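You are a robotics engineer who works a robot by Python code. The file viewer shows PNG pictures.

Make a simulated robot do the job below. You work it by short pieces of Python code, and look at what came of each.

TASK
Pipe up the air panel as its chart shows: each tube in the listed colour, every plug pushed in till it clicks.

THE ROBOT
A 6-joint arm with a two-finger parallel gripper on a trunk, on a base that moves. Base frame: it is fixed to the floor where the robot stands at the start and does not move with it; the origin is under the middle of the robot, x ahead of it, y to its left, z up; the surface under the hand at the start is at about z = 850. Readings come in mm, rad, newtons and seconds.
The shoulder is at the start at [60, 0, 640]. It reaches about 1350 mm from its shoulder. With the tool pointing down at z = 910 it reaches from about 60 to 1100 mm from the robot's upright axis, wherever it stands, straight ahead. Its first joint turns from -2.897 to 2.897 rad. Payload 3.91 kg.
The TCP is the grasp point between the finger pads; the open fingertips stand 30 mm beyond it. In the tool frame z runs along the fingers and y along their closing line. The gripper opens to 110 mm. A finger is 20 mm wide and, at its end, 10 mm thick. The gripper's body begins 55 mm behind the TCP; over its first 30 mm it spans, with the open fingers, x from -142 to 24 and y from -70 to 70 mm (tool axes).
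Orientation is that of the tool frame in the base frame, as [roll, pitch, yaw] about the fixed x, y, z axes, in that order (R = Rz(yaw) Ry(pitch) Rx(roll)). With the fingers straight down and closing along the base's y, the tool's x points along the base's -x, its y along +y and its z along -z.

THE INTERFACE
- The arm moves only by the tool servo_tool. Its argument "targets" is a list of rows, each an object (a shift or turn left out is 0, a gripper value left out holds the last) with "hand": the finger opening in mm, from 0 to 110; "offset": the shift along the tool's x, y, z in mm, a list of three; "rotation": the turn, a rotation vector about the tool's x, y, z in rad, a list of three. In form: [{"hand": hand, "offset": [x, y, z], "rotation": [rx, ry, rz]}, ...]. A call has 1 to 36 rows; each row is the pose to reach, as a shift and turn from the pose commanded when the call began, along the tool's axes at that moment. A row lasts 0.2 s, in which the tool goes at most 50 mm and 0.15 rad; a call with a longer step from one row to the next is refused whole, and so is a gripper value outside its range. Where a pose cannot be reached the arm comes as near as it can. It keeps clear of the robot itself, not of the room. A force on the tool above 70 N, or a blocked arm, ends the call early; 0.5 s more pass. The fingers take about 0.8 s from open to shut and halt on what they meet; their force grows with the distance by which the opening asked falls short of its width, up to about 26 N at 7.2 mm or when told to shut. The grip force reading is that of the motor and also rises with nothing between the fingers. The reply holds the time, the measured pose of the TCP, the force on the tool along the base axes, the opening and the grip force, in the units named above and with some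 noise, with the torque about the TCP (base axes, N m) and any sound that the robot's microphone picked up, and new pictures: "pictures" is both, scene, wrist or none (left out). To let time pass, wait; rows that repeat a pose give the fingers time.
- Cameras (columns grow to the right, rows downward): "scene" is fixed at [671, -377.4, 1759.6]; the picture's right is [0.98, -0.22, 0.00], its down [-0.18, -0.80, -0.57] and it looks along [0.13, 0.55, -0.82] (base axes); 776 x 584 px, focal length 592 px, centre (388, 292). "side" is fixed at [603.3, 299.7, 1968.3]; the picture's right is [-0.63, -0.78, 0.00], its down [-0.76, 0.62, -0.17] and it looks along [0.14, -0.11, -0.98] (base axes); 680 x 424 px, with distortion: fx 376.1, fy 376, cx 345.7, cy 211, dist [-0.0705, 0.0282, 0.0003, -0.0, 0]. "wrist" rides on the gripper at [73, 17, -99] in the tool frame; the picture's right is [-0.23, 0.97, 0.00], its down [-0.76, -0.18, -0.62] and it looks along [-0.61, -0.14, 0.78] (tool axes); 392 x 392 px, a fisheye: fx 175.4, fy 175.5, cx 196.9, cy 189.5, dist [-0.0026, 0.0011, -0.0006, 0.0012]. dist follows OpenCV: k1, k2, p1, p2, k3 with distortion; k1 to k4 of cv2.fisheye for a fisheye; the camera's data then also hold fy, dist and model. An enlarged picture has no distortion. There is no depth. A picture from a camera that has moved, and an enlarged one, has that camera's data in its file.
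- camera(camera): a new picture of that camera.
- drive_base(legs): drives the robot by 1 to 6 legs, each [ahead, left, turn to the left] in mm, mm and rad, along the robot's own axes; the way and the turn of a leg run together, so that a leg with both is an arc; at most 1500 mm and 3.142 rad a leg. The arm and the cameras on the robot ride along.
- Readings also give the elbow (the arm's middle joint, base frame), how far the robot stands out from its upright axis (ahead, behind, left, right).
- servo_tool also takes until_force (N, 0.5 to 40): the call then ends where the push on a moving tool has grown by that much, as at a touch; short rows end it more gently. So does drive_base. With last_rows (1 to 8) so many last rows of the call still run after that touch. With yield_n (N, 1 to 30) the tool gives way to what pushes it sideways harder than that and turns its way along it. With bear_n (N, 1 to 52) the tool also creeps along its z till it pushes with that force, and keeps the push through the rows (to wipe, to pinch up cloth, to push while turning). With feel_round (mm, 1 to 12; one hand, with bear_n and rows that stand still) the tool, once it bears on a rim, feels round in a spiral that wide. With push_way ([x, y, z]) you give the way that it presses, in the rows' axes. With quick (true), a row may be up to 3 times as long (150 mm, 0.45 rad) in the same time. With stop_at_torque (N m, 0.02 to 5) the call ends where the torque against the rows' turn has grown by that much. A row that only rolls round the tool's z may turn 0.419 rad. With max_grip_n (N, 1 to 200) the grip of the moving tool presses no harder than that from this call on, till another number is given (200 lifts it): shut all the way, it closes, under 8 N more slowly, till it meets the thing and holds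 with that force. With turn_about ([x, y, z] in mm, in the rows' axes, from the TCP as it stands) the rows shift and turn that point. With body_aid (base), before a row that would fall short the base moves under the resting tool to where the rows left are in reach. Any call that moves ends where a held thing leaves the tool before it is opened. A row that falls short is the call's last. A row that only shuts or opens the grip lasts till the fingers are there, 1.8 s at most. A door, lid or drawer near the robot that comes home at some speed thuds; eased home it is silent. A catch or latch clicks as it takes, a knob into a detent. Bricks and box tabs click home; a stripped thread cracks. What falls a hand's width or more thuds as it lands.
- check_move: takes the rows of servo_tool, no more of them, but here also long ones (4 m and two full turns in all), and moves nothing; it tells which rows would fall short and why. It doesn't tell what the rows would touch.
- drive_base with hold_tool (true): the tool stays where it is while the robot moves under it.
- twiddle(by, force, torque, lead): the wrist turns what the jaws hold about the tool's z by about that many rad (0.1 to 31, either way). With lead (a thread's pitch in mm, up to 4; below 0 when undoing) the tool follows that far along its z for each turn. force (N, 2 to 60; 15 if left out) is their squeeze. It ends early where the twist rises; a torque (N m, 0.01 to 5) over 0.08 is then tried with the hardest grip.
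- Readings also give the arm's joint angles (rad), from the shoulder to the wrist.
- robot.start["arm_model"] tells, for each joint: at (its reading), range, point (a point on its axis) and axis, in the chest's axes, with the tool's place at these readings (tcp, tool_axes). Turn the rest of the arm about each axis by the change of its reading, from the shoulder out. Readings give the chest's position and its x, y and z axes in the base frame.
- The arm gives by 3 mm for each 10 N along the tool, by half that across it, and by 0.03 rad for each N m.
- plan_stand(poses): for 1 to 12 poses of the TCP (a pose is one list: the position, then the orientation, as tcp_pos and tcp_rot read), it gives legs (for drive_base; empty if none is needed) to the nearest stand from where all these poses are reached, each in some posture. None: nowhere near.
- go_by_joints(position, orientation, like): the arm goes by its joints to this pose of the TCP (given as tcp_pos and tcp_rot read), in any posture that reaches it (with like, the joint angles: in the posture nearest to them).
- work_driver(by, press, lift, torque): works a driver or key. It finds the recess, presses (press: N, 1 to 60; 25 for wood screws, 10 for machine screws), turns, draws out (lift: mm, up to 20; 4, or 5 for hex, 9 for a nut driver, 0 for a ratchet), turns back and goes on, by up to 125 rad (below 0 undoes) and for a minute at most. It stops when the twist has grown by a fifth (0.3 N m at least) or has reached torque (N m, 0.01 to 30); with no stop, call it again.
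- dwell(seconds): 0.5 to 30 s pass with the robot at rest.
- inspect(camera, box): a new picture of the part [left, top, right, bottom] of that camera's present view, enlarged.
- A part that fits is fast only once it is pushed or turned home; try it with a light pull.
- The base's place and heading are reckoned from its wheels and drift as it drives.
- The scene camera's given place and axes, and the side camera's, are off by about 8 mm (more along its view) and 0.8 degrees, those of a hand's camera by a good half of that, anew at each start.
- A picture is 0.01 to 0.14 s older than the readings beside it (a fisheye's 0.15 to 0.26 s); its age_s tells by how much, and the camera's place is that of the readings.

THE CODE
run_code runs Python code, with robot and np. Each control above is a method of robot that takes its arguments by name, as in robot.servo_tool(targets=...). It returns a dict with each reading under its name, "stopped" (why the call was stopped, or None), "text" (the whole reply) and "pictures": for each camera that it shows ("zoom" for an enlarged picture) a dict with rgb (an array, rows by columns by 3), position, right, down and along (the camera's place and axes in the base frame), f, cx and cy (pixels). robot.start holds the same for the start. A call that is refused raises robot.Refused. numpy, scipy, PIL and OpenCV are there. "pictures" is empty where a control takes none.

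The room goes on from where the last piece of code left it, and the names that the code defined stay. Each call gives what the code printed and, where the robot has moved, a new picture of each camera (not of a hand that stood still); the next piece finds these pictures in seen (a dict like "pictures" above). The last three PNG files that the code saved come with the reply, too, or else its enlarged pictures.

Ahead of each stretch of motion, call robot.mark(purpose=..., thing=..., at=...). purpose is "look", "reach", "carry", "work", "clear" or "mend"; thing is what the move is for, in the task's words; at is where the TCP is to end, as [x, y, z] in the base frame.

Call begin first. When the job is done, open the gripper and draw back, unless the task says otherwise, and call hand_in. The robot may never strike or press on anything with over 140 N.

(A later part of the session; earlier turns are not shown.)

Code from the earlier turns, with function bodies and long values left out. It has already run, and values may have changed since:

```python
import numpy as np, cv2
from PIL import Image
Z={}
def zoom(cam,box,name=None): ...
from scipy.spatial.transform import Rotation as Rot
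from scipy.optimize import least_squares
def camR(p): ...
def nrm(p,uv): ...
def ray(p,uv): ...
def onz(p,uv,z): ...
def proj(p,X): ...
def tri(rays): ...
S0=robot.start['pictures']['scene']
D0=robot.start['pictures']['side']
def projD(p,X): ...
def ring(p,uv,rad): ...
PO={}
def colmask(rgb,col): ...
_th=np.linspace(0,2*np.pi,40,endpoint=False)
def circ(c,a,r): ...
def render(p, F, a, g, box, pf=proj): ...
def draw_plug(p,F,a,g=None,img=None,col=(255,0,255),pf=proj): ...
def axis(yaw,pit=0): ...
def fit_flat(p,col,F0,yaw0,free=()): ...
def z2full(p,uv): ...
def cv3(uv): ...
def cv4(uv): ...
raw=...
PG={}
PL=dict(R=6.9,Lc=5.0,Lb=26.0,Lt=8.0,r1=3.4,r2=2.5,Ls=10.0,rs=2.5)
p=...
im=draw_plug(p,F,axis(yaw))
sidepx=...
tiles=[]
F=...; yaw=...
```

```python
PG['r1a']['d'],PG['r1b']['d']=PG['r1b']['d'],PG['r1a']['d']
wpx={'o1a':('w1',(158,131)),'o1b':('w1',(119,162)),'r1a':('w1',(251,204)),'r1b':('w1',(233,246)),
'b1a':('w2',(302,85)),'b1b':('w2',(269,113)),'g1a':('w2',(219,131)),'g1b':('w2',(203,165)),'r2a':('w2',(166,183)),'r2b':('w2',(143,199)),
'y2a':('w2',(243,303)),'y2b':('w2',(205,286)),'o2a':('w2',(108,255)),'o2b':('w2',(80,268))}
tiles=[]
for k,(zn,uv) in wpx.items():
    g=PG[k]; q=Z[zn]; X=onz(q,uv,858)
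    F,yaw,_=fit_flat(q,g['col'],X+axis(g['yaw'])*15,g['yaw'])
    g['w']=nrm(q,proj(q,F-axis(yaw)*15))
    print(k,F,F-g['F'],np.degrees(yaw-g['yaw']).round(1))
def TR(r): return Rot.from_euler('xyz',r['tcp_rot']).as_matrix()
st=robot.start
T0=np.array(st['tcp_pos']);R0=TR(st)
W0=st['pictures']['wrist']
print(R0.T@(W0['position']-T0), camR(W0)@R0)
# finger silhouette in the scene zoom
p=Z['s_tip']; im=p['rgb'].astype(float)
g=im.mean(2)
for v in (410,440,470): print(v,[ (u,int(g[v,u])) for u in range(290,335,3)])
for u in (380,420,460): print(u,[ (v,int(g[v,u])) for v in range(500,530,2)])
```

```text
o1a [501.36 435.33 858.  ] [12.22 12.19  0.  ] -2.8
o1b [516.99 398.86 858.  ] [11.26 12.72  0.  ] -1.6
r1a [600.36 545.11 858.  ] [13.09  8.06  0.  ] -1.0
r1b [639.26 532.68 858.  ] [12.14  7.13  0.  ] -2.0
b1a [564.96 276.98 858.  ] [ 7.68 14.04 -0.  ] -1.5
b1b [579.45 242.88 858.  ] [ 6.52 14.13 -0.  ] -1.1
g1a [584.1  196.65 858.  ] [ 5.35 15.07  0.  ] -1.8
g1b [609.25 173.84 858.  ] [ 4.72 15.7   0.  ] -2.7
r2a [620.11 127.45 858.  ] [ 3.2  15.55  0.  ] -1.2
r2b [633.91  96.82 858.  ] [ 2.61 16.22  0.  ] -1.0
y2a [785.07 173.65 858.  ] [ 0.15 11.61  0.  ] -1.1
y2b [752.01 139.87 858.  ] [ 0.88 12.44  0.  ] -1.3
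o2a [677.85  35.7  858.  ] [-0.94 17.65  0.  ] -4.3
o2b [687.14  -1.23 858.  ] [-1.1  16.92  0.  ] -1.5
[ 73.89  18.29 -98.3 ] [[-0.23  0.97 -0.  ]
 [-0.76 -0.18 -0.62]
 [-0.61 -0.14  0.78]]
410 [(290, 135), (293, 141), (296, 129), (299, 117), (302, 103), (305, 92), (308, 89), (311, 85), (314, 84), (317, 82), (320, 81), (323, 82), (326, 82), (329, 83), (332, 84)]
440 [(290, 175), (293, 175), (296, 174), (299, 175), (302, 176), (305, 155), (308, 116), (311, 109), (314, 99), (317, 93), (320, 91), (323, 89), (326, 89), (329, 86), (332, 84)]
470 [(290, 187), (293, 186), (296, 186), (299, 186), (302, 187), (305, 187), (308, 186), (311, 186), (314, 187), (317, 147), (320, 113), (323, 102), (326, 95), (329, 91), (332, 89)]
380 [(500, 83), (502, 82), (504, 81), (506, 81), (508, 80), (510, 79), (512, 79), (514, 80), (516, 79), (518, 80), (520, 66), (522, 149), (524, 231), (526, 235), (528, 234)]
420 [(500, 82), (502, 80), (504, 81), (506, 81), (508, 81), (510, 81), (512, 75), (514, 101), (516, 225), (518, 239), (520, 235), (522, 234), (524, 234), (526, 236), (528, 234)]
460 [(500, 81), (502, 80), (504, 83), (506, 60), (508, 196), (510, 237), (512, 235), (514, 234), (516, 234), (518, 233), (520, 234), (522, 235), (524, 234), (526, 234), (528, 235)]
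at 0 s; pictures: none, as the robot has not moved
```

```python
CAM0={'s':(S0['position'].copy(),camR(S0)),'d':(D0['position'].copy(),camR(D0))}
upos={'A':0,'B':40,'C':120,'D':160,'E':240,'F':280,'G':360,'H':400}
pk=list(PO); gk=list(PG)
def campose(c,x): return CAM0[c][0]+x[:3], CAM0[c][1]@Rot.from_rotvec(x[3:6]/1000).as_matrix().T
def pn(c,X):
    q=c[1]@(X-c[0]); return q[:2]/q[2], q[2]
def rn(c,n):
    d=np.array([n[0],n[1],1.])@c[1]; return d/np.linalg.norm(d)
def linedist(o,d,P,e):
    n=np.cross(d,e); n/=np.linalg.norm(n); return (P-o)@n
ptip=Z['s_tip']
EXTRA=[]   # functions (cs,cd,P,G,zt)->list of residuals
def unpack(x):
    cs=campose('s',x[0:6]); cd=campose('d',x[6:12])
    cw=(W0['position']+x[12:15],camR(W0)@Rot.from_rotvec(x[15:18]/1000).as_matrix().T)
    zt,zl,zn=x[18:21]
    P={k:np.array([*x[21+2*i:23+2*i],zl if k.isalpha() else zn]) for i,k in enumerate(pk)}
    for j,k in enumerate(['J','K','9','10']): P[k][2]+=x[101+j]
    G={k:np.array([*x[61+2*i:63+2*i],zt+7]) for i,k in enumerate(gk)}
    return cs,cd,cw,zt,P,G
def bares(x):
    cs,cd,cw,zt,P,G=unpack(x); r=[]
    for o in (0,6): r+=list(x[o:o+3]/7)+list(x[o+3:o+6]/12)
    r+=list(x[12:15]/4)+list(x[15:18]/8)+[(zt-850)/6]+list(x[101:105]/10)
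    for k in pk:
        for c,t in ((cs,'s'),(cd,'d')):
            n,z=pn(c,P[k]); r+=list((n-PO[k][t])*z/0.15)
    for k in gk:
        for c,t,s in ((cs,'s',0.25),(cd,'d',0.25),(cw,'w',0.8)):
            if t in PG[k]:
                n,z=pn(c,G[k]); r+=list((n-PG[k][t])*z/s)
    r.append((np.linalg.norm(P['A']-P['H'])-400)/1.5)
    for uv in ((380,522),(460,507.5)):
        r.append(linedist(cs[0],rn(cs,nrm(ptip,uv)),T0+R0@[0,-64.5,29.5],R0[:,0])/1.5)
    for uv in ((306,440),(317,470)):
        r.append(linedist(cs[0],rn(cs,nrm(ptip,uv)),T0+R0@[10,-64.5,20],R0[:,2])/1.5)
    for f in EXTRA: r+=list(f(cs,cd,P,G,zt))
    return np.array(r)
x=np.zeros(105); x[18:21]=850,900,910
x[21:61]=np.array([PO[k]['X'][:2] for k in pk]).ravel(); x[61:101]=np.array([PG[k]['F'][:2] for k in gk]).ravel()
sol=least_squares(bares,x); XB=sol.x
cs,cd,cw,zt,P,G=unpack(XB)
print(sol.cost*2,len(sol.fun),XB[:21],XB[101:]); C=np.linalg.inv(sol.jac.T@sol.jac); print(np.sqrt(np.diag(C))[:27])
U=(P['H']-P['A']);U/=np.linalg.norm(U); V=np.array([-U[1],U[0],0]); print(np.degrees(np.arctan2(V[1],V[0])))
for k in pk: print(k,P[k],((P[k]-P['A'])@U).round(1),((P[k]-P['A'])@V).round(1))
for k in gk: print(k,G[k],((G[k]-P['A'])@U).round(1),((G[k]-P['A'])@V).round(1))
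print(sol.fun[-5:])
```

```text
24.407602260813977 212 [ -2.82   5.47  -5.7    2.85   2.41 -20.5    0.2    0.79 -11.25   4.52   4.95  19.28  -1.79  -2.76   6.22  -0.71  -0.4    0.56 848.05 899.43 909.51] [ 0.13  0.04 -0.16 -0.08]
[3.48 2.82 2.7  1.02 2.06 5.18 2.09 2.64 3.02 1.29 2.02 5.19 2.19 2.6  2.25 3.25 4.59 5.2  2.65 2.63 2.68 2.12 3.02 2.   3.01 1.81 2.99]
24.722477399130714
A [778.01 547.68 899.43] 0.0 0.0
B [794.77 511.21 899.43] 40.1 -0.0
C [828.35 438.24 899.43] 120.5 -0.1
D [845.21 401.81 899.43] 160.6 0.0
E [878.73 328.9  899.43] 240.8 -0.0
F [895.5  292.44 899.43] 281.0 -0.0
G [929.1  219.5  899.43] 361.3 -0.0
H [945.91 183.03 899.43] 401.4 -0.0
J [996.07  73.58 899.56] 521.8 -0.2
K [1017.04   28.02  899.47] 572.0 -0.2
1 [860.13 657.36 909.51] -65.3 120.5
2 [897.85 575.24 909.51] 25.1 120.4
3 [922.99 520.48 909.51] 85.3 120.3
4 [960.74 438.4  909.51] 175.7 120.3
5 [986.01 383.79 909.51] 235.9 120.4
6 [1023.66  301.62  909.51] 326.2 120.2
7 [1048.82  246.96  909.51] 386.4 120.2
8 [1086.57  164.94  909.51] 476.7 120.2
9 [1116.47   90.4   909.35] 556.9 116.2
10 [1146.67   24.81  909.44] 629.1 116.2
r1a [597.12 532.31 855.05] -61.7 -170.7
r1b [635.78 520.06 855.05] -34.4 -140.7
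o1a [514.19 441.11 855.05] -13.5 -284.2
o1b [530.07 403.67 855.05] 27.1 -285.4
y1a [653.11 387.5  855.05] 93.3 -180.4
y1b [631.38 355.43 855.05] 113.3 -213.6
b1a [579.17 278.99 855.05] 160.9 -293.0
b1b [594.25 244.19 855.05] 198.8 -293.8
g1a [599.66 195.34 855.05] 245.5 -309.4
g1b [625.36 169.61 855.05] 279.6 -296.8
r2a [634.94 127.94 855.05] 321.4 -305.5
r2b [648.26  97.07 855.05] 355.0 -306.3
y2a [797.24 153.35 855.05] 366.2 -147.4
y2b [763.01 119.46 855.05] 382.7 -192.7
o2a [696.38  28.84 855.05] 437.1 -291.1
o2b [705.22  -8.07 855.05] 474.4 -298.5
b2a [732.99 -77.29 855.05] 548.9 -302.3
b2b [ 761.64 -117.33  855.05] 597.2 -293.0
g2a [ 781.94 -136.44  855.05] 623.1 -282.5
g2b [ 797.85 -170.96  855.05] 661.1 -282.5
[ 0.96  0.   -0.03  0.15  0.1 ]
at 0 s; pictures: none, as the robot has not moved
```

```python
EXTRA.append(lambda cs,cd,P,G,zt:[(np.linalg.norm(P['A']-P['K'])-570)/0.1])
def runBA():
    global XB,cs,cd,cw,zt,P,G,U,V,sol
    sol=least_squares(bares,XB); XB=sol.x
    cs,cd,cw,zt,P,G=unpack(XB)
    U=(P['H']-P['A']);U/=np.linalg.norm(U); V=np.array([-U[1],U[0],0])
    print('cost',sol.cost*2,len(sol.fun),XB[:21],'A',P['A'],'K',P['K'])
runBA()
def fix(p):
    q=dict(p); c=cs if abs(p['position'][0]-671)<1 else cd
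    q['position']=c[0]; q['right'],q['down'],q['along']=c[1]; return q
q=fix(Z['d_or'])
for uv in [(182,215),(245,297),(432,150),(358,55)]:
    print('side',[ (R0.T@(onz(q,uv,z)-T0)).round(0) for z in (1270,1310)])
q=fix(Z['s_or'])
def ony(p,uv,y):
    d=ray(p,uv); return p['position']+d*(y-p['position'][1])/d[1]
for uv in [(455,535),(490,556),(590,522),(608,490),(525,310),(385,330),(632,460),(115,528),(200,515),(310,222)]:
    print(uv,[ (R0.T@(ony(q,uv,T0[1]+y)-T0)).round(0) for y in (-30,-10)])
q=fix(Z['s_arm'])
for uv in [(433,82),(340,100),(495,60),(352,210),(505,215),(385,268),(402,355),(515,345),(425,395)]:
    print(uv,[ (R0.T@(ony(q,uv,T0[1]+y)-T0)).round(0) for y in (-50,0)])
q=fix(Z['s_grip'])
for uv in [(235,320),(345,305),(225,280),(175,245),(375,213),(310,452),(385,440)]:
    print(uv,[ (R0.T@(ony(q,uv,T0[1]+y)-T0)).round(0) for y in (-70,-55)])
```

```text
cost 25.598154757793793 213 [ -3.13   7.08  -7.22   2.84   2.45 -20.51   0.14   0.06 -13.47   4.51   5.01  19.28  -1.52  -3.44   6.29  -0.94  -0.5    0.49 849.65 900.87 910.92] A [777.29 546.08 900.87] K [1015.48   28.23  900.91]
side [array([-127.,   31.,  -89.]), array([-123.,   28., -129.])]
side [array([-98.,  30., -89.]), array([ -96.,   28., -129.])]
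side [array([-99., -36., -89.]), array([ -96.,  -34., -129.])]
side [array([-133.,  -36.,  -89.]), array([-128.,  -34., -129.])]
(455, 535) [array([-101.,  -30.,  -56.]), array([-101.,  -10.,  -40.])]
(490, 556) [array([-108.,  -30.,  -48.]), array([-108.,  -10.,  -32.])]
(590, 522) [array([-133.,  -30.,  -53.]), array([-134.,  -10.,  -37.])]
(608, 490) [array([-139.,  -30.,  -62.]), array([-139.,  -10.,  -46.])]
(525, 310) [array([-127.,  -30., -114.]), array([-127.,  -10.,  -99.])]
(385, 330) [array([ -96.,  -30., -114.]), array([ -95.,  -10., -100.])]
(632, 460) [array([-145.,  -30.,  -69.]), array([-146.,  -10.,  -53.])]
(115, 528) [array([-26., -30., -73.]), array([-23., -10., -57.])]
(200, 515) [array([-45., -30., -73.]), array([-43., -10., -57.])]
(310, 222) [array([ -85.,  -30., -143.]), array([ -84.,  -10., -130.])]
(433, 82) [array([ -26.,  -51., -213.]), array([ -19.,   -0., -184.])]
(340, 100) [array([  12.,  -51., -210.]), array([  22.,   -0., -182.])]
(495, 60) [array([ -52.,  -51., -218.]), array([ -47.,   -1., -190.])]
(352, 210) [array([  25.,  -50., -160.]), array([  36.,   -0., -128.])]
(505, 215) [array([ -37.,  -50., -147.]), array([ -31.,   -0., -113.])]
(385, 268) [array([  21.,  -50., -129.]), array([ 31.,  -0., -94.])]
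(402, 355) [array([ 29., -50., -81.]), array([ 40.,  -0., -42.])]
(515, 345) [array([-23., -50., -76.]), array([-16.,  -0., -37.])]
(425, 395) [array([ 26., -50., -55.]), array([ 37.,  -0., -14.])]
(235, 320) [array([ 13., -70., -45.]), array([ 16., -55., -32.])]
(345, 305) [array([-12., -70., -44.]), array([ -9., -55., -31.])]
(225, 280) [array([ 12., -70., -57.]), array([ 15., -55., -44.])]
(175, 245) [array([ 19., -70., -69.]), array([ 22., -55., -57.])]
(375, 213) [array([-25., -70., -69.]), array([-22., -55., -56.])]
(310, 452) [array([  8., -70.,  -2.]), array([ 11., -55.,  12.])]
(385, 440) [array([-10., -70.,  -1.]), array([ -7., -55.,  13.])]
at 0 s; pictures: none, as the robot has not moved
```

```python
p=zoom('scene',[300,238,410,322],'x1')
p=zoom('scene',[395,345,505,430],'x2')
p=zoom('scene',[225,185,325,260],'x3')
```

```text
at 0 s; pictures: 098_zoom.png, 099_zoom.png, 100_zoom.png
```

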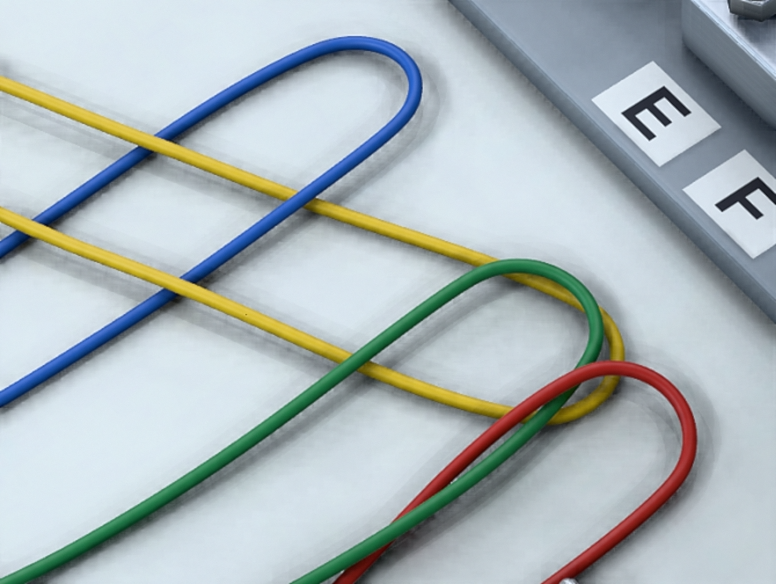

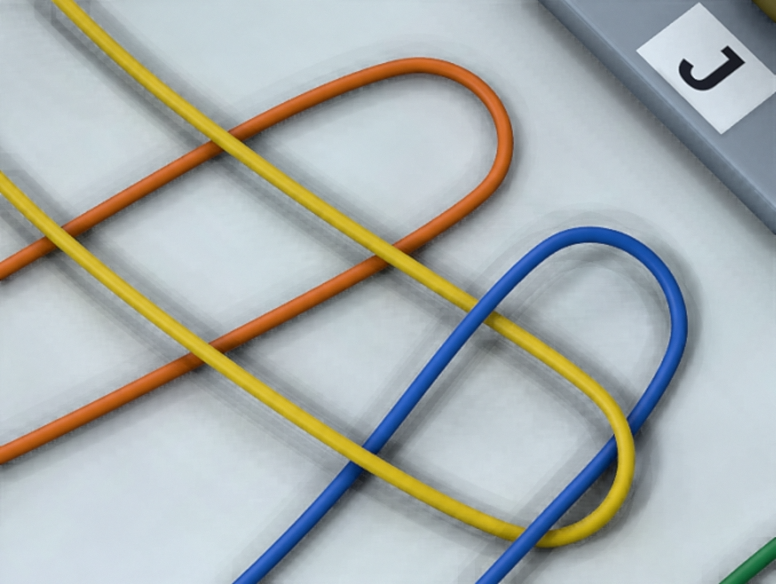

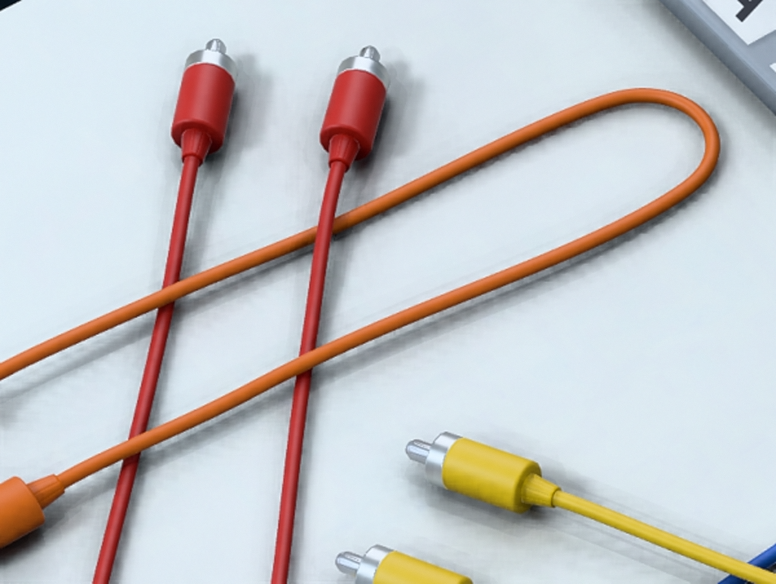

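```python
from scipy.spatial.transform import Slerp
from scipy.ndimage import gaussian_filter1d
AM=robot.start['arm_model']; CH=np.array(st['chest position']); CHR=np.array(st['chest axes']).T
JI=[0,1,3,4,5,6]
def FK(q,allp=False):
    R=np.eye(3);t=np.zeros(3);pts=[]
    for j in JI:
        p=np.array(AM['point'][j]);a=np.array(AM['axis'][j]);a=a/np.linalg.norm(a)
        pts.append(CH+CHR@(R@p+t))
        Rj=Rot.from_rotvec(a*(q[j]-AM['at'][j])).as_matrix()
        t=t+R@(p-Rj@p);R=R@Rj
    pos=CH+CHR@(R@np.array(AM['tcp'])+t); Rt=CHR@R@np.array(AM['tool_axes']).T
    return (pos,Rt,pts) if allp else (pos,Rt)
def IK(pos,R,q0):
    def f(x):
        q=np.zeros(7);q[JI]=x;p,Rt=FK(q)
        return np.r_[p-pos,200*Rot.from_matrix(Rt@R.T).as_rotvec()]
    s=least_squares(f,np.array(q0)[JI],method='lm');q=np.zeros(7);q[JI]=s.x
    return q,np.linalg.norm(s.fun)
DN=np.array([0,0,-1.])
def toolR(a,h,th):
    th=np.radians(th); a=np.array(a,float);h=np.array(h,float);h=h-a*(a@h);h/=np.linalg.norm(h);y=np.cross(h,a)
    At=np.array([[np.sin(th),0,np.cos(th)],[0,1,0],[-np.cos(th),0,np.sin(th)]])
    return np.array([a,y,h]).T@At
def gpoint(th,clr=1.0):
    t=np.radians(th); dep=10*np.cos(t)+30*np.sin(t)+clr-7
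    a=np.array([np.sin(t),0,np.cos(t)]);h=np.array([-np.cos(t),0,np.sin(t)])
    sF=10*np.sin(t)+30*np.cos(t)+3.3      # collar face 3.3 mm beyond the leading finger corner
    return h*dep+a*sF, a
def pickpose(F,yaw,th,clr=1.0):
    R=toolR(axis(yaw),DN,th); Ft,at=gpoint(th,clr); return np.array(F)-R@Ft,R
def inspose(port,psi,Ft,at,gap=0):
    th=np.degrees(np.arctan2(at[0],at[2])); R=toolR(DN,axis(np.radians(psi)),th)
    return port+[0,0,gap]-R@Ft,R
def uv_(X): return np.array([(X-P['A'])@U,(X-P['A'])@V,X[2]])
def W(u,v,z): X=P['A']+U*u+V*v; return np.array([X[0],X[1],z])
def dense(wps,blend=0.8,vmax=44.,wmax=0.135):
    ps=[];qs=[];ts=[0]
    for (p0,r0),(p1,r1) in zip(wps[:-1],wps[1:]):
        ts.append(ts[-1]+max(np.linalg.norm(p1-p0)/vmax,Rot.from_matrix(r0.T@r1).magnitude()/wmax,1e-3))
    ts=np.array(ts); n=max(int(ts[-1]*20),20); s=np.linspace(0,ts[-1],n)
    pos=np.stack([np.interp(s,ts,[w[0][i] for w in wps]) for i in range(3)],1)
    q=Slerp(ts,Rot.from_matrix([w[1] for w in wps]))(s).as_quat()
    for i in range(1,n):
        if q[i]@q[i-1]<0:q[i]*=-1
    X=np.hstack([pos,q])
    if len(wps)>2 and blend>0:
        sg=blend*0.5*(n-1)/ts[-1]; m=min(int(4*sg)+1,n-1)
        Xp=np.vstack([2*X[0]-X[m:0:-1],X,2*X[-1]-X[-2:-m-2:-1]])
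        X=gaussian_filter1d(Xp,sg,axis=0,mode='nearest')[m:-m]
    return s,X
def sample(wps,blend=0.8,vmax=44.,wmax=0.135,ease=(2,2)):
    s,X=dense(wps,blend,vmax,wmax); L=s[-1]
    n=max(int(np.ceil(L+0.5*ease[0]*min(1,L)+0.5*ease[1]*min(1,L))),1)
    w=np.array([min(1,(i+1)/(ease[0]+1),(n-i)/(ease[1]+1)) for i in range(n)])
    while L/w.sum()*w.max()>1.02:
        n+=1; w=np.array([min(1,(i+1)/(ease[0]+1),(n-i)/(ease[1]+1)) for i in range(n)])
    t=np.cumsum(w)/w.sum()*L
    out=[]
    for ti in t:
        x=np.array([np.interp(ti,s,X[:,i]) for i in range(7)])
        out.append((x[:3],Rot.from_quat(x[3:]).as_matrix()))
    out[-1]=wps[-1]
    return out
LAST=st
def meas(n=1):
    global LAST
    rs=[robot.camera(camera='wrist') for i in range(n)]
    return rs
r=robot.camera(camera='wrist'); print(r.keys()); print(r['text'])
r=robot.inspect(camera='scene',box=[480,330,776,584]); print(r['text'])
TH=66
q0=st['joint angles']
g=PG['g2b']; yaw=g['yaw']-0.0205
F=G['g2b']+axis(yaw)*15
pp=pickpose(F,yaw,TH); q,e=IK(*pp,q0); print(pp[0],q,e)
Ft,at=gpoint(TH); print(Ft,at)
for k in ['1','4','8','10','A','F','K']:
    for psi in (-25,0,25,50,75):
        qq,e=IK(*inspose(P[k],psi,Ft,at),[-0.2,0.5,0,0.9,0,0.7,0]); print(k,psi,qq,round(e,2))
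```

```text
dict_keys(['stopped', 'text', 'taken', 'pictures'])
taken
2.30 times; it has an f, cx and cy of its own
[ 805.8  -166.02  882.12] [ 0.16  0.43  0.    1.39 -0.23  1.67 -0.57] 1.8780382232925045e-13
[12.15  0.   33.29] [0.91 0.   0.41]
1 -25 [-0.89  0.69  0.    1.05 -1.18  1.28  1.63] 0.0
1 0 [-0.84  0.53  0.    1.32 -1.26  0.8   1.56] 0.0
1 25 [-0.75  0.45  0.    1.46 -1.24  0.3   1.35] 0.0
1 50 [-0.64  0.44  0.    1.47  4.32 -0.23 -4.4 ] 0.0
1 75 [-0.54  0.52  0.    1.35  1.27  0.72 -1.55] 0.0
4 -25 [-0.64  0.54  0.    1.31 -1.25  1.01  1.65] 0.0
4 0 [-0.57  0.42  0.    1.5  -1.33  0.53  1.55] 0.0
4 25 [-0.46  0.38  0.    1.57 -3.53 -0.05  3.54] 0.0
4 50 [-0.35  0.41  0.    1.51 -1.8  -0.49  1.6 ] 0.0
4 75 [-0.27  0.53  0.    1.33  1.25  0.98 -1.65] 0.0
8 -25 [-0.3   0.52  0.    1.35  5.02  0.7  -4.75] 0.0
8 0 [-0.2   0.44  0.    1.46  5.17  0.2  -5.09] 0.0
8 25 [-0.09  0.46  0.    1.44 -5.04  0.33  4.92] 0.0
8 50 [-0.    0.55  0.    1.3   1.25  0.83 -1.56] 0.0
8 75 [ 0.04  0.71  0.    1.01  1.18  1.31 -1.63] 0.0
10 -25 [-0.13  0.57  0.    1.26 -1.19  0.55  1.38] 0.0
10 0 [-0.03  0.52  0.    1.34 -3.35 -0.13  3.36] 0.0
10 25 [ 0.07  0.56  0.    1.28  1.18  0.5  -1.36] 0.0
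10 50 [ 0.14  0.69  0.    1.06  1.19  0.99 -1.51] 0.0
10 75 [ 0.17  0.92  0.    0.64  1.15  1.5  -1.52] 0.0
A -25 [-0.88  0.44  0.    1.48 -1.24  1.21  1.81] 0.0
A 0 [-0.83  0.31  0.    1.68 -1.4   0.75  1.75] 0.0
A 25 [-0.72  0.23  0.    1.79  1.5  -0.26 -1.38] 0.0
A 50 [ -0.58   0.23   0.     1.79 -10.93   0.26  10.81] 0.0
A 75 [-0.48  0.31  0.    1.68  1.39  0.76 -1.75] 0.0
F -25 [-0.54  0.32  0.    1.67 -1.36  0.88  1.78] 0.0
F 0 [-0.44  0.22  0.    1.81  1.57 -0.4  -1.38] 0.0
F 25 [-0.31  0.2   0.    1.84 -1.24 -0.13  1.18] 0.0
F 50 [-0.18  0.26  0.    1.76  1.46  0.62 -1.76] 0.0
F 75 [-0.11  0.38  0.    1.59  1.29  1.09 -1.81] 0.0
K -25 [-0.15  0.36  0.    1.62 -1.42  0.54  1.66] 0.0
K 0 [-0.04  0.31  0.    1.68  1.49 -0.04 -1.47] 0.0
K 25 [ 0.08  0.35  0.    1.63 -1.7  -0.47  1.49] 0.0
K 50 [ 0.16  0.45  0.    1.47  1.3   0.96 -1.72] 0.0
K 75 [ 0.19  0.61  0.    1.22  1.18  1.41 -1.78] 0.0
at 0 s; pictures: 102_zoom.png
```

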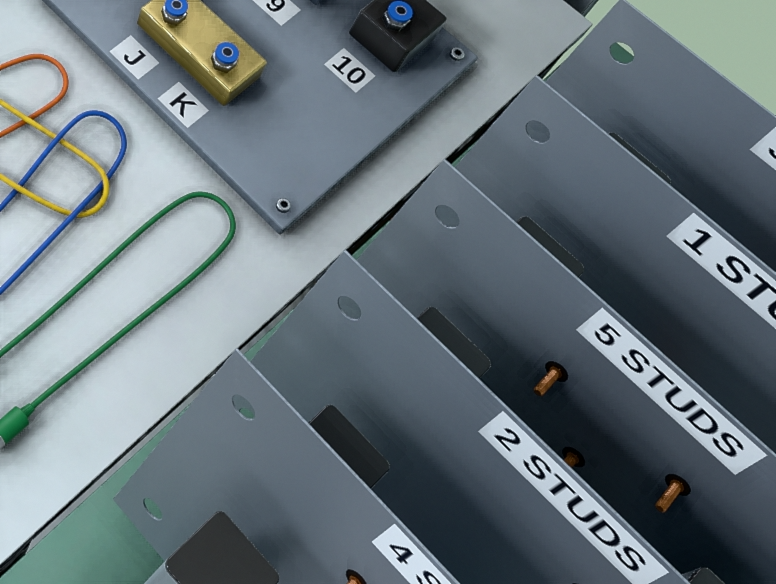

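```python
zr=fix(r['pictures']['zoom']); SF=fix(S0)
for uv in [(238,350),(347,251),(446,160),(537,77)]:
    print([uv_(onz(zr,uv,z)).round(0) for z in (950,1000,1050)], [projD(fix(D0),onz(zr,uv,z)).round(0) for z in (950,1000,1050)])
for n,uv in dict(tFL=(157,221),tBL=(391,100),tBR=(695,335),tFR=(434,581)).items(): print(n,uv_(onz(SF,uv,850)).round(0))
for n,uv in dict(pFL=(290,162),pFR=(561,429),pBR=(646,353)).items(): print(n,uv_(onz(SF,uv,860)).round(0))
def rayD(p,uv):
    K=np.array([[p['f'],0,p['cx']],[0,p['fy'],p['cy']],[0,0,1]]); n=cv2.undistortPoints(np.array([[uv]],float),K,np.array(p['dist']))[0,0]
    d=np.array([*n,1])@camR(p); return d/np.linalg.norm(d)
DF=fix(D0)
for n,a,b in [('chartBL',(427,130),(190,222)),('chartBR',(587,255),(268,97)),('chartTR',(666,117),(218,30)),('gauge',(594,293),(286,90))]:
    X,e=tri([(SF['position'],ray(SF,a)),(DF['position'],rayD(DF,b))]); print(n,uv_(X).round(0),np.round(e,1))
p=zoom('side',[300,0,510,130])
```

```text
[array([ 724., -170.,  950.]), array([ 728., -189., 1000.]), array([ 731., -209., 1050.])] [array([408.,  82.]), array([418.,  75.]), array([429.,  67.])]
[array([724., -73., 950.]), array([ 728.,  -99., 1000.]), array([ 732., -124., 1050.])] [array([378.,  68.]), array([389.,  62.]), array([400.,  54.])]
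[array([724.,  23., 950.]), array([ 727.,   -9., 1000.]), array([ 731.,  -40., 1050.])] [array([349.,  55.]), array([360.,  49.]), array([372.,  41.])]
[array([724., 117., 950.]), array([ 727.,   80., 1000.]), array([ 731.,   43., 1050.])] [array([321.,  42.]), array([332.,  36.]), array([344.,  29.])]
tFL [-134. -349.  850.]
tBL [-137.  262.  850.]
tBR [707. 271. 850.]
tFR [ 716. -348.  850.]
pFL [-100.  -49.  860.]
pFR [678. -49. 860.]
pBR [676. 167. 860.]
chartBL [ 81. 183. 944.] [1.4 1.4]
chartBR [502. 176. 947.] [4.8 4.8]
chartTR [ 501.  243. 1208.] [0.7 0.7]
gauge [554. 149. 918.] [2. 2.]
at 0 s; pictures: 103_zoom.png
```

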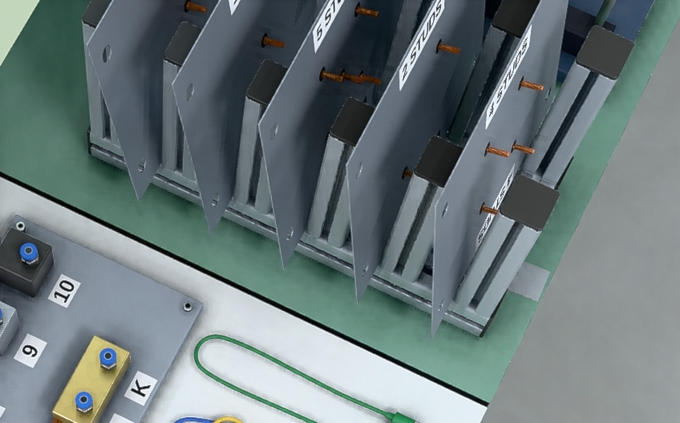

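```python
CMD=(T0.copy(),Rot.from_euler('xyz',[np.pi,0,np.pi]).as_matrix())
HAND=110.
LOG=[]
def mp(r=None):
    r=r or LAST; return np.array(r['tcp_pos'],float),TR(r)
def rows_for(poses,hand=None,hspan=(0,0.6)):
    rows=[];n=len(poses)
    for i,(p,R) in enumerate(poses):
        row=dict(offset=[float(v) for v in CMD[1].T@(p-CMD[0])],rotation=[float(v) for v in Rot.from_matrix(CMD[1].T@R).as_rotvec()])
        if hand is not None:
            f=np.clip(((i+1)/n-hspan[0])/max(hspan[1]-hspan[0],1e-6),0,1)
            if f>0: row['hand']=float(HAND+(hand-HAND)*f)
        rows.append(row)
    return rows
def report(r):
    p,R=mp(r)
    print('t',r['time'],'pos',p,'err',p-CMD[0],'rot err(mrad)',(Rot.from_matrix(R@CMD[1].T).as_rotvec()*1000).round(1),'F',r['ft_force'],'gap',r['finger_gap'],r['gripper_force'],'q',np.array(r['joint angles'])[JI],'stop',r['stopped'])
    ex=[l for l in r['text'].split('\n') if not l.startswith(('time','tcp_','ft_force','wrist_torque','finger_gap','gripper_force','joint angles','elbow','robot x','stands out','chest'))]
    if ex: print('   ',ex)
def run(poses,hand=None,hspan=(0,0.6),**kw):
    global CMD,LAST,HAND
    assert len(poses)<=36,len(poses)
    r=robot.servo_tool(targets=rows_for(poses,hand,hspan),**kw)
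    CMD=(poses[-1][0].copy(),poses[-1][1].copy()); LAST=r
    if hand is not None: HAND=hand
    LOG.append((CMD,{k:v for k,v in r.items() if k!='pictures'}))
    report(r); return r
def plan(wps,**kw): return sample([CMD]+list(wps),**kw)
def chk(poses):
    r=robot.check_move(targets=rows_for(poses)); print(r['text'])
def up(pose,d): return (pose[0]+np.array([0,0,d]),pose[1])
def trace(poses):
    q=np.array(LAST['joint angles']);Q=[]
    for p,R in poses:
        q,e=IK(p,R,q);Q.append(q[JI])
    Q=np.array(Q); print('n',len(poses),'qmin',Q.min(0),'qmax',Q.max(0),'max step',np.abs(np.diff(Q,axis=0)).max(0) if len(Q)>1 else '')
    return Q
ps=plan([up(pp,130),up(pp,35)],blend=2.0); trace(ps); chk(ps)
robot.mark(purpose='reach',thing='green tube, first plug',at=[float(v) for v in pp[0]])
r=run(ps,hand=30)
```

```text
n 17 qmin [-0.53  0.01  1.23 -0.23  1.73 -0.6 ] qmax [0.16 0.42 1.41 0.01 1.88 0.52] max step [0.07 0.05 0.04 0.03 0.05 0.11]
every row is in reach
t 4.7 pos [ 804.8 -165.1  918.8] err [-1.    0.92  1.68] rot err(mrad) [ 2.9 -0.7 -5.3] F [-0.4, 0.4, -0.2] gap 30.5 0.1 q [ 0.16  0.41  1.35 -0.23  1.73 -0.59] stop None
    ["joints allow a turn about the tool's z of: [3.491, -2.269]"]
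at 5 s; pictures: scene, wrist, side
```

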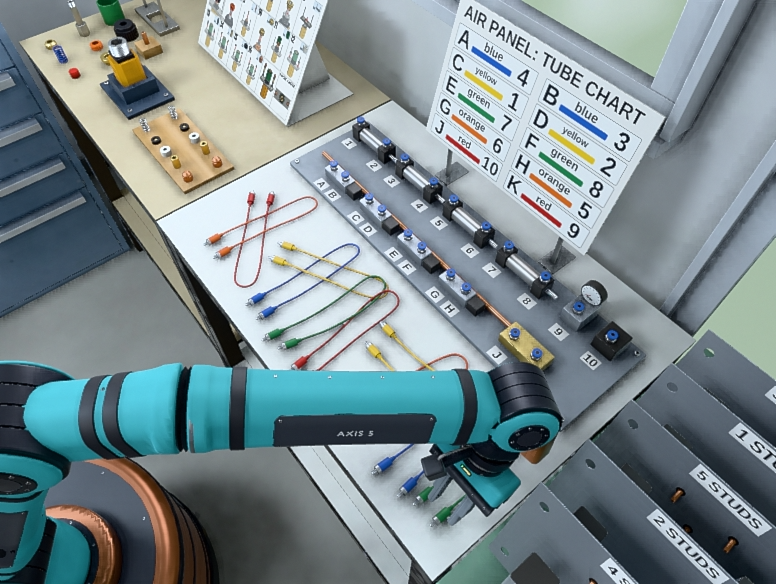

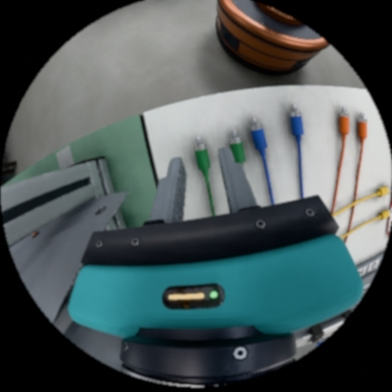

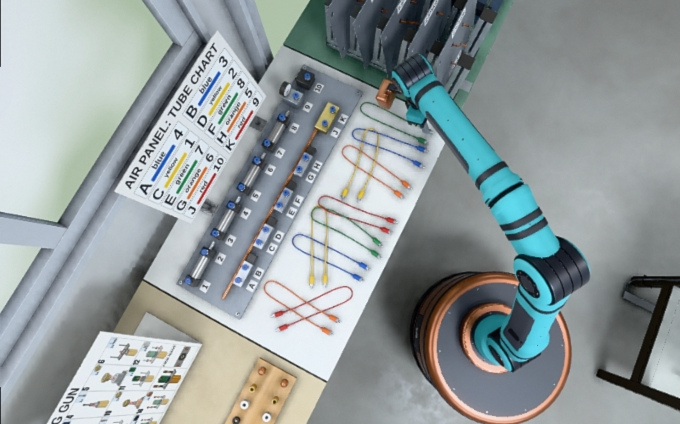

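```python
print(r['text'])
H1=r
def zat(cam,X,w,name=None,raw=False):
    if cam=='scene': u=proj(fix(S0),X); h=w*0.7526
    elif cam=='side': u=projD(fix(D0),X); h=w*0.622
    p=zoom(cam,[int(round(u[0]-w)),int(round(u[1]-h)),int(round(u[0]+w)),int(round(u[1]+h))],name)
    return p if raw else fix(p)
def fingers_draw(p,pose,gap,img=None):
    if img is None: img=np.ascontiguousarray(p['rgb'].copy())
    for sg in (1,-1):
        c=[(10,gap/2,30),(10,gap/2+10,30),(-10,gap/2+10,30),(-10,gap/2,30)]
        pts=[pose[0]+pose[1]@[a,sg*b,z] for a,b,z in c]
        cv2.polylines(img,[(proj(p,np.array(pts))*16).astype(np.int32)],True,(255,255,0),1,cv2.LINE_AA,4)
        for X in pts:
            cv2.polylines(img,[(proj(p,np.array([X,X-pose[1][:,2]*20]))*16).astype(np.int32)],False,(255,255,0),1,cv2.LINE_AA,4)
    return img
pose=mp()
p=zat('scene',pose[0]+pose[1]@[0,0,20],45,'h1s'); Image.fromarray(fingers_draw(p,pose,30.3)).save('a.png')
p=zat('side',pose[0]+pose[1]@[0,0,20],35,'h1d'); Image.fromarray(fingers_draw(p,pose,30.3)).save('b.png')
p=zoom('wrist',[155,115,265,225],'h1w'); print({a:b for a,b in p.items() if a!='rgb'}); print(pose[1].T@(p['position']-pose[0]), camR(p)@pose[1])
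im=fingers_draw(p,pose,30.3); draw_plug(p,F,axis(yaw),img=im)
Image.fromarray(cv2.resize(im,None,fx=2,fy=2,interpolation=cv2.INTER_CUBIC)).save('c.png')
```

```text
time: 4.7
tcp_pos: [804.8, -165.1, 918.8]
tcp_rot: [3.139, -0.417, -2.713]
ft_force: [-0.4, 0.4, -0.2]
wrist_torque: [0.0, 0.0, 0.02]
finger_gap: 30.5
gripper_force: 0.1
joint angles: [0.159, 0.41, 0.0, 1.346, -0.229, 1.731, -0.586]
elbow: [333.2, -45.4, 1165.8]
joints allow a turn about the tool's z of: [3.491, -2.269]
robot x, y, heading: [-1.8, -3.0, -0.007]
stands out: [971.0, 305.0, 305.0, 305.0]
chest position: [62.7, -1.0, 639.0]
chest axes: [[1.0, 0.0, -0.0048], [0.0, 1.0, 0.0006], [0.0048, -0.0006, 1.0]]
{'position': array([ 772.9, -161.4, 1038.5]), 'right': array([-0.22,  0.97, -0.09]), 'down': array([0.94, 0.23, 0.26]), 'along': array([ 0.27, -0.03, -0.96]), 'f': 561.4, 'cx': 145.8, 'cy': 269.6, 'age_s': 0.16}
[ 73.6   16.88 -98.27] [[-0.23  0.97  0.  ]
 [-0.76 -0.18 -0.62]
 [-0.61 -0.14  0.78]]
at 5 s; pictures: a.png, b.png, c.png
```

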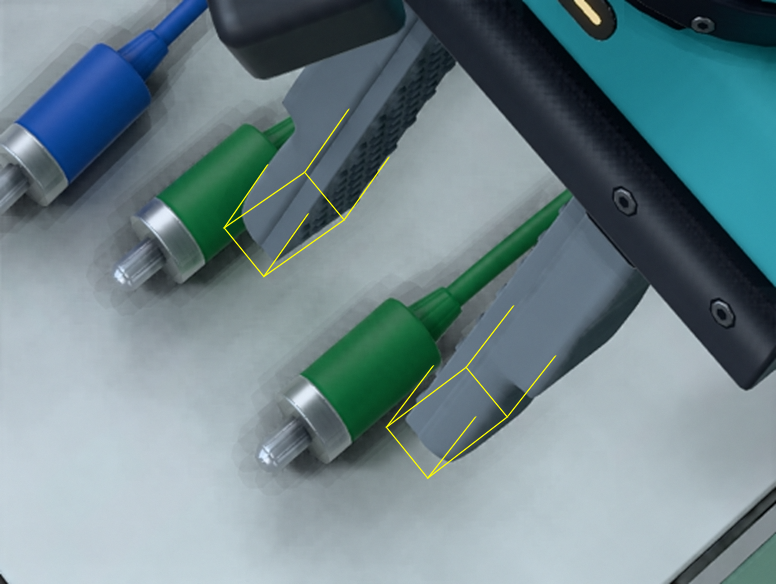

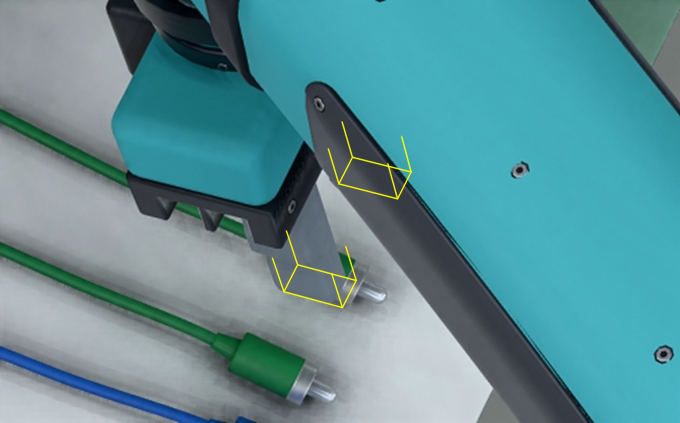

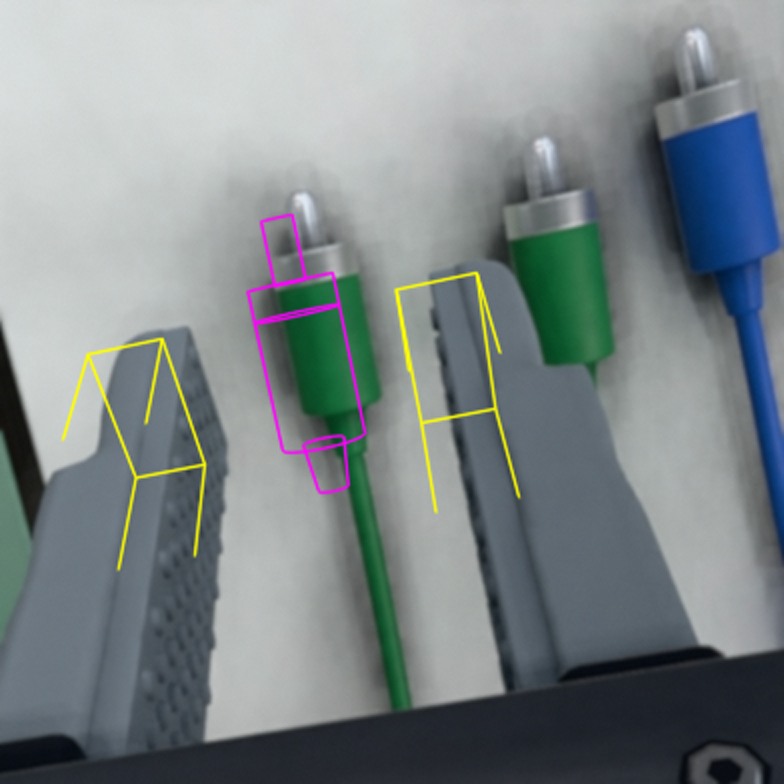

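```python
for i in range(4):
    p=robot.camera(camera='wrist')['pictures']['wrist']; print(p['position'],np.array([p['right'],p['along']]).ravel()*100)
p=zoom('wrist',[210,95,375,215],'h1w2'); print(p['f'],p['cx'],p['cy'])
Image.fromarray(cv2.resize(p['rgb'],None,fx=2,fy=2,interpolation=cv2.INTER_CUBIC)).save('a.png')
def grid(im,s=2,step=50,crop=None):
    x0,y0=(crop[0],crop[1]) if crop else (0,0)
    if crop: im=im[crop[1]:crop[3],crop[0]:crop[2]]
    o=cv2.resize(np.ascontiguousarray(im),None,fx=s,fy=s,interpolation=cv2.INTER_CUBIC)
    return o
Image.fromarray(grid(np.clip(Z['h1s']['rgb']*1.4,0,255).astype(np.uint8),2,crop=(200,60,680,500))).save('b.png')
Image.fromarray(np.hstack([grid(Z['w1']['rgb'],4,crop=(150,272,270,392)),grid(Z['w2']['rgb'],4,crop=(90,222,210,342))])).save('c.png')
```

```text
[ 772.9 -161.4 1038.5] [-21.71  97.2   -9.05  27.37  -2.84 -96.14]
[ 772.9 -161.4 1038.5] [-21.71  97.2   -9.05  27.37  -2.84 -96.14]
[ 772.9 -161.4 1038.5] [-21.71  97.2   -9.05  27.37  -2.84 -96.14]
[ 772.9 -161.4 1038.5] [-21.71  97.2   -9.05  27.37  -2.84 -96.14]
164.8 38.3 353.3
at 5 s; pictures: a.png, b.png, c.png
```

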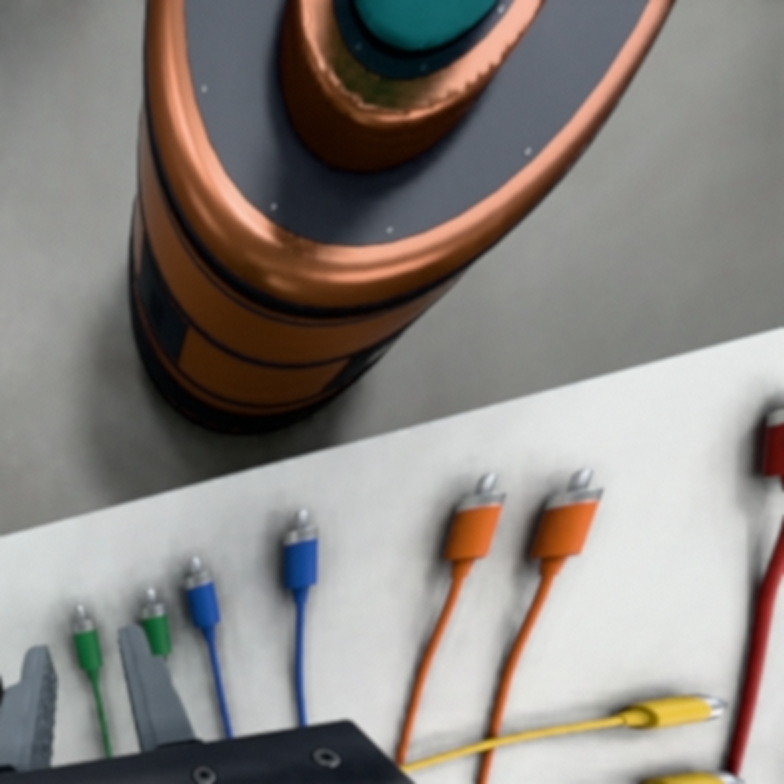

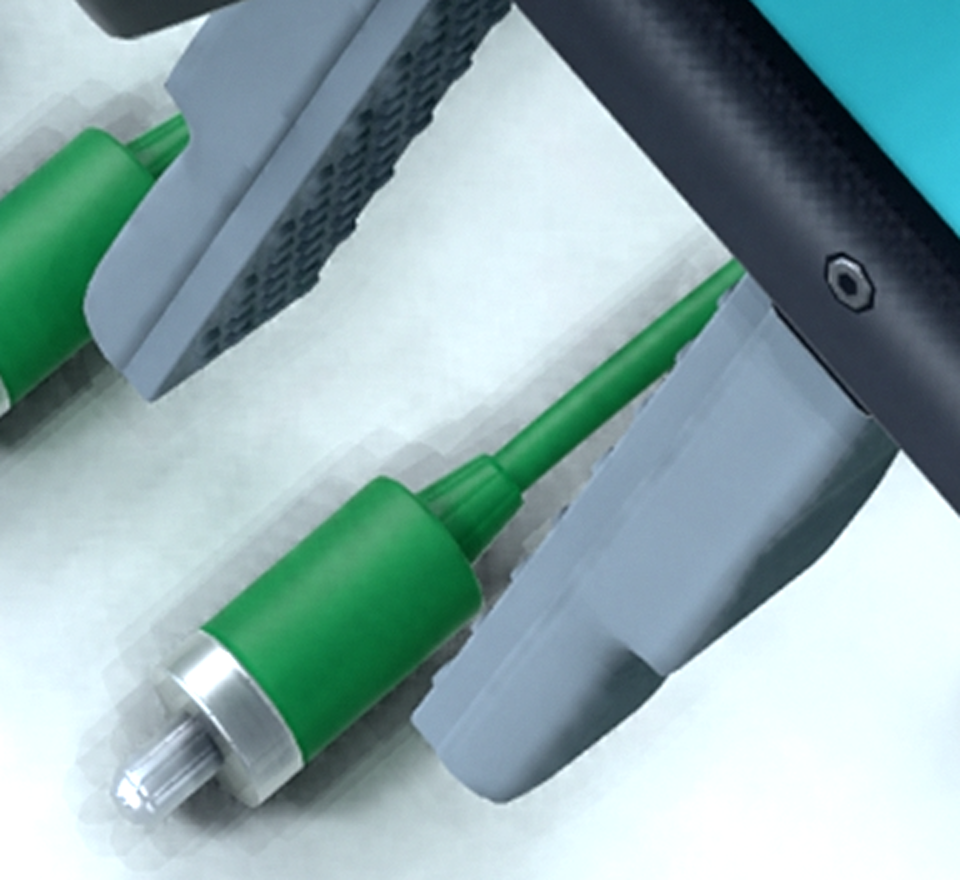

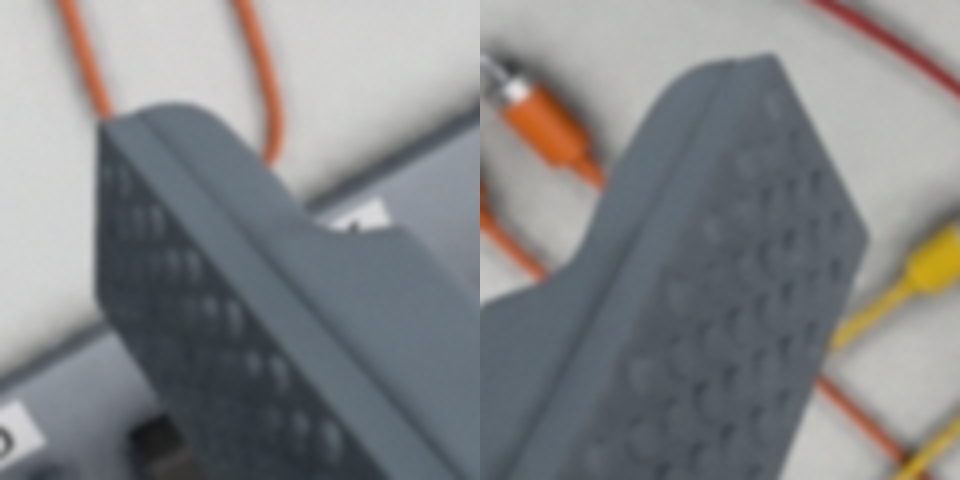

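```python
MOUNT=[]
def addmount(r,p): 
    T,R=mp(r); MOUNT.append((R.T@(p['position']-T),camR(p)@R))
addmount(st,W0); addmount(H1,Z['h1w'])
def mount():
    t=np.mean([m[0] for m in MOUNT]+[np.array([73.2,17,-98.7])]*2,0); M=Rot.from_matrix([m[1] for m in MOUNT]).mean().as_matrix(); return t,M
MT,MM=mount(); print(MT,MM*100)
def tool_from_cam(p):
    R=camR(p).T@MM; return p['position']-R@MT,R
def wcam(p,he):
    Rc=camR(p); return p['position']+Rc.T@he[:3], Rot.from_rotvec(he[3:6]/1000).as_matrix()@Rc
def un(uv,s,o=(0,0)): return (np.array(uv,float)+0.5)/s-0.5+o
# observations
FOBS=[] # (cam, pic or None, toolpose, (sx,sy), gap, n, sigma)
tp0=tool_from_cam(W0); tp1=tool_from_cam(Z['h1w'])
FOBS+= [('w',Z['w1'],tp0,(1,1),110,nrm(Z['w1'],un((101,119),4,(150,272))),0.25),('w',Z['w1'],tp0,(-1,1),110,nrm(Z['w1'],un((96,298),4,(150,272))),0.3),
        ('w',Z['w2'],tp0,(1,-1),110,nrm(Z['w2'],un((295,53),4,(90,222))),0.25),('w',Z['w2'],tp0,(-1,-1),110,nrm(Z['w2'],un((388,240),4,(90,222))),0.3),
        ('w',Z['h1w'],tp1,(1,-1),30.2,nrm(Z['h1w'],un((190,326),2)),0.25),('w',Z['h1w'],tp1,(-1,-1),30.2,nrm(Z['h1w'],un((227,448),2)),0.3),('w',Z['h1w'],tp1,(1,1),30.2,nrm(Z['h1w'],un((430,273),2)),0.25),
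        ('s',None,tp1,(1,1),30.2,nrm(Z['h1s'],un((151,403),2,(200,60))),0.3),('s',None,tp1,(-1,1),30.2,nrm(Z['h1s'],un((318,283),2,(200,60))),0.4),('s',None,tp1,(1,-1),30.2,nrm(Z['h1s'],un((412,720),2,(200,60))),0.3)]
WOBS=[] # (pic,'G'/'P',key,n,sigma)
for k in gk:
    if 'w' in PG[k]: WOBS.append((W0,'G',k,PG[k]['w'],0.8))
for k,zn,uv,sg in [('g2b','h1w',un((326,345),2),0.25),('b2b','h1w',un((720,195),2),0.25),('b2a','h1w2',un((300,565),2),0.5),('o2b','h1w2',un((473,533),2),0.6),('o2a','h1w2',un((566,533),2),0.7),('y2b','h1w2',un((668,712),2),1.0)]:
    q=Z[zn]; X=onz(q,uv,857); yw=PG[k]['yaw']-0.02
    Ff,yw2,_=fit_flat(q,PG[k]['col'],X+axis(yw)*15,yw); print(k,Ff-axis(yw2)*15-G[k],np.degrees(yw2-yw))
    WOBS.append((q,'G',k,nrm(q,proj(q,Ff-axis(yw2)*15)),sg))
def bares(x):
    cs,cd,cw,zt,P,G=unpack(x); r=[]; he=x[12:18]; pw,pz,pg=x[105:108]
    for o in (0,6): r+=list(x[o:o+3]/7)+list(x[o+3:o+6]/12)
    r+=list(x[12:15]/4)+list(x[15:18]/8)+[(zt-850)/6]+list(x[101:105]/1)+[(pw-10)/1.0,(pz-30)/0.4,pg/0.7]
    for k in pk:
        for c,t in ((cs,'s'),(cd,'d')):
            n,z=pn(c,P[k]); r+=list((n-PO[k][t])*z/0.15)
    for k in gk:
        for c,t,s in ((cs,'s',0.25),(cd,'d',0.25)):
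            if t in PG[k]:
                n,z=pn(c,G[k]); r+=list((n-PG[k][t])*z/s)
    cache={}
    def wc(p):
        if id(p) not in cache: cache[id(p)]=wcam(p,he)
        return cache[id(p)]
    for p,t,k,n0,s in WOBS:
        X=(G if t=='G' else P)[k]; c=wc(p); n,z=pn(c,X); r+=list((n-n0)*z*z/np.linalg.norm(X-c[0])/s)
    for cam,p,tp,(sx,sy),gap,n0,s in FOBS:
        c=wc(p) if cam=='w' else cs if cam=='s' else cd
        n,z=pn(c,tp[0]+tp[1]@[sx*pw,sy*(gap/2+pg),pz]); r+=list((n-n0)*z/s)
    for uv in ((380,522),(460,507.5)):
        r.append(linedist(cs[0],rn(cs,nrm(ptip,uv)),tp0[0]+tp0[1]@[0,-63,28],tp0[1][:,0])/1.5)
    for uv in ((306,440),(317,470)):
        r.append(linedist(cs[0],rn(cs,nrm(ptip,uv)),tp0[0]+tp0[1]@[pw,-63,20],tp0[1][:,2])/1.0)
    for f in EXTRA: r+=list(f(cs,cd,P,G,zt))
    return np.array(r)
XB=np.r_[XB[:105],10,30,0]; XB[12:18]=0
runBA(); print(XB[105:]); C=np.linalg.inv(sol.jac.T@sol.jac); print(np.sqrt(np.diag(C))[:23]); print(sol.fun[-65:])
print(G['g2b'],F-axis(yaw)*15)
```

```text
[ 73.47  17.29 -98.49] [[-22.6   97.41  -0.09]
 [-76.2  -17.73 -62.28]
 [-60.69 -14.    78.23]]
g2b [-5.69  1.98  0.35] -0.12637020777929123
b2b [-4.61  0.79  0.35] 0.11552127299320863
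b2a [-3.4  -0.79  0.35] 0.19858516134578907
o2b [-3.29 -2.18  0.35] 1.4292941902415144
o2a [-2.94 -3.17  0.35] 2.423827026132831
y2b [-4.64 -5.81  0.35] -0.17417354935878984
cost 54.75617323633662 247 [ -6.5    6.73  -6.79   2.16   3.36 -27.29   1.02   0.19 -13.69   4.     5.45  12.55  -4.3    2.46  -4.51   2.63   2.77  -5.09 849.56 900.53 910.43] A [779.34 544.44 900.53] K [1014.07   25.01  900.58]
[ 9.86 29.7   0.97]
[1.69 0.69 0.89 0.9  1.76 1.34 1.82 1.36 0.83 1.21 1.83 1.33 0.21 0.41 0.56 2.01 0.98 1.73 0.67 0.86 1.02 0.94 0.27]
[ 0.76 -0.16  0.73  0.02  0.55  0.01  0.3  -0.09 -0.03 -0.02  0.17  0.21  0.16  0.2  -0.52 -0.2   0.02  0.1  -0.58 -0.15 -0.17  0.45  0.21 -0.2  -0.37  0.78
 -0.24  0.1   0.58 -0.67 -0.47 -0.65  0.61 -0.71 -0.42  0.2  -0.33  0.1  -0.36 -0.04 -0.42  0.56  0.17  1.43 -0.52 -0.04  1.08  0.38 -0.86 -0.24  0.56 -0.66
 -0.13 -0.05 -0.15 -0.07 -2.26  1.54  0.34 -0.19  1.76  1.76  0.13  0.05  0.07]
[ 794.36 -171.88  856.56] [ 797.05 -170.06  856.65]
at 5 s; pictures: none, as the robot has not moved
```

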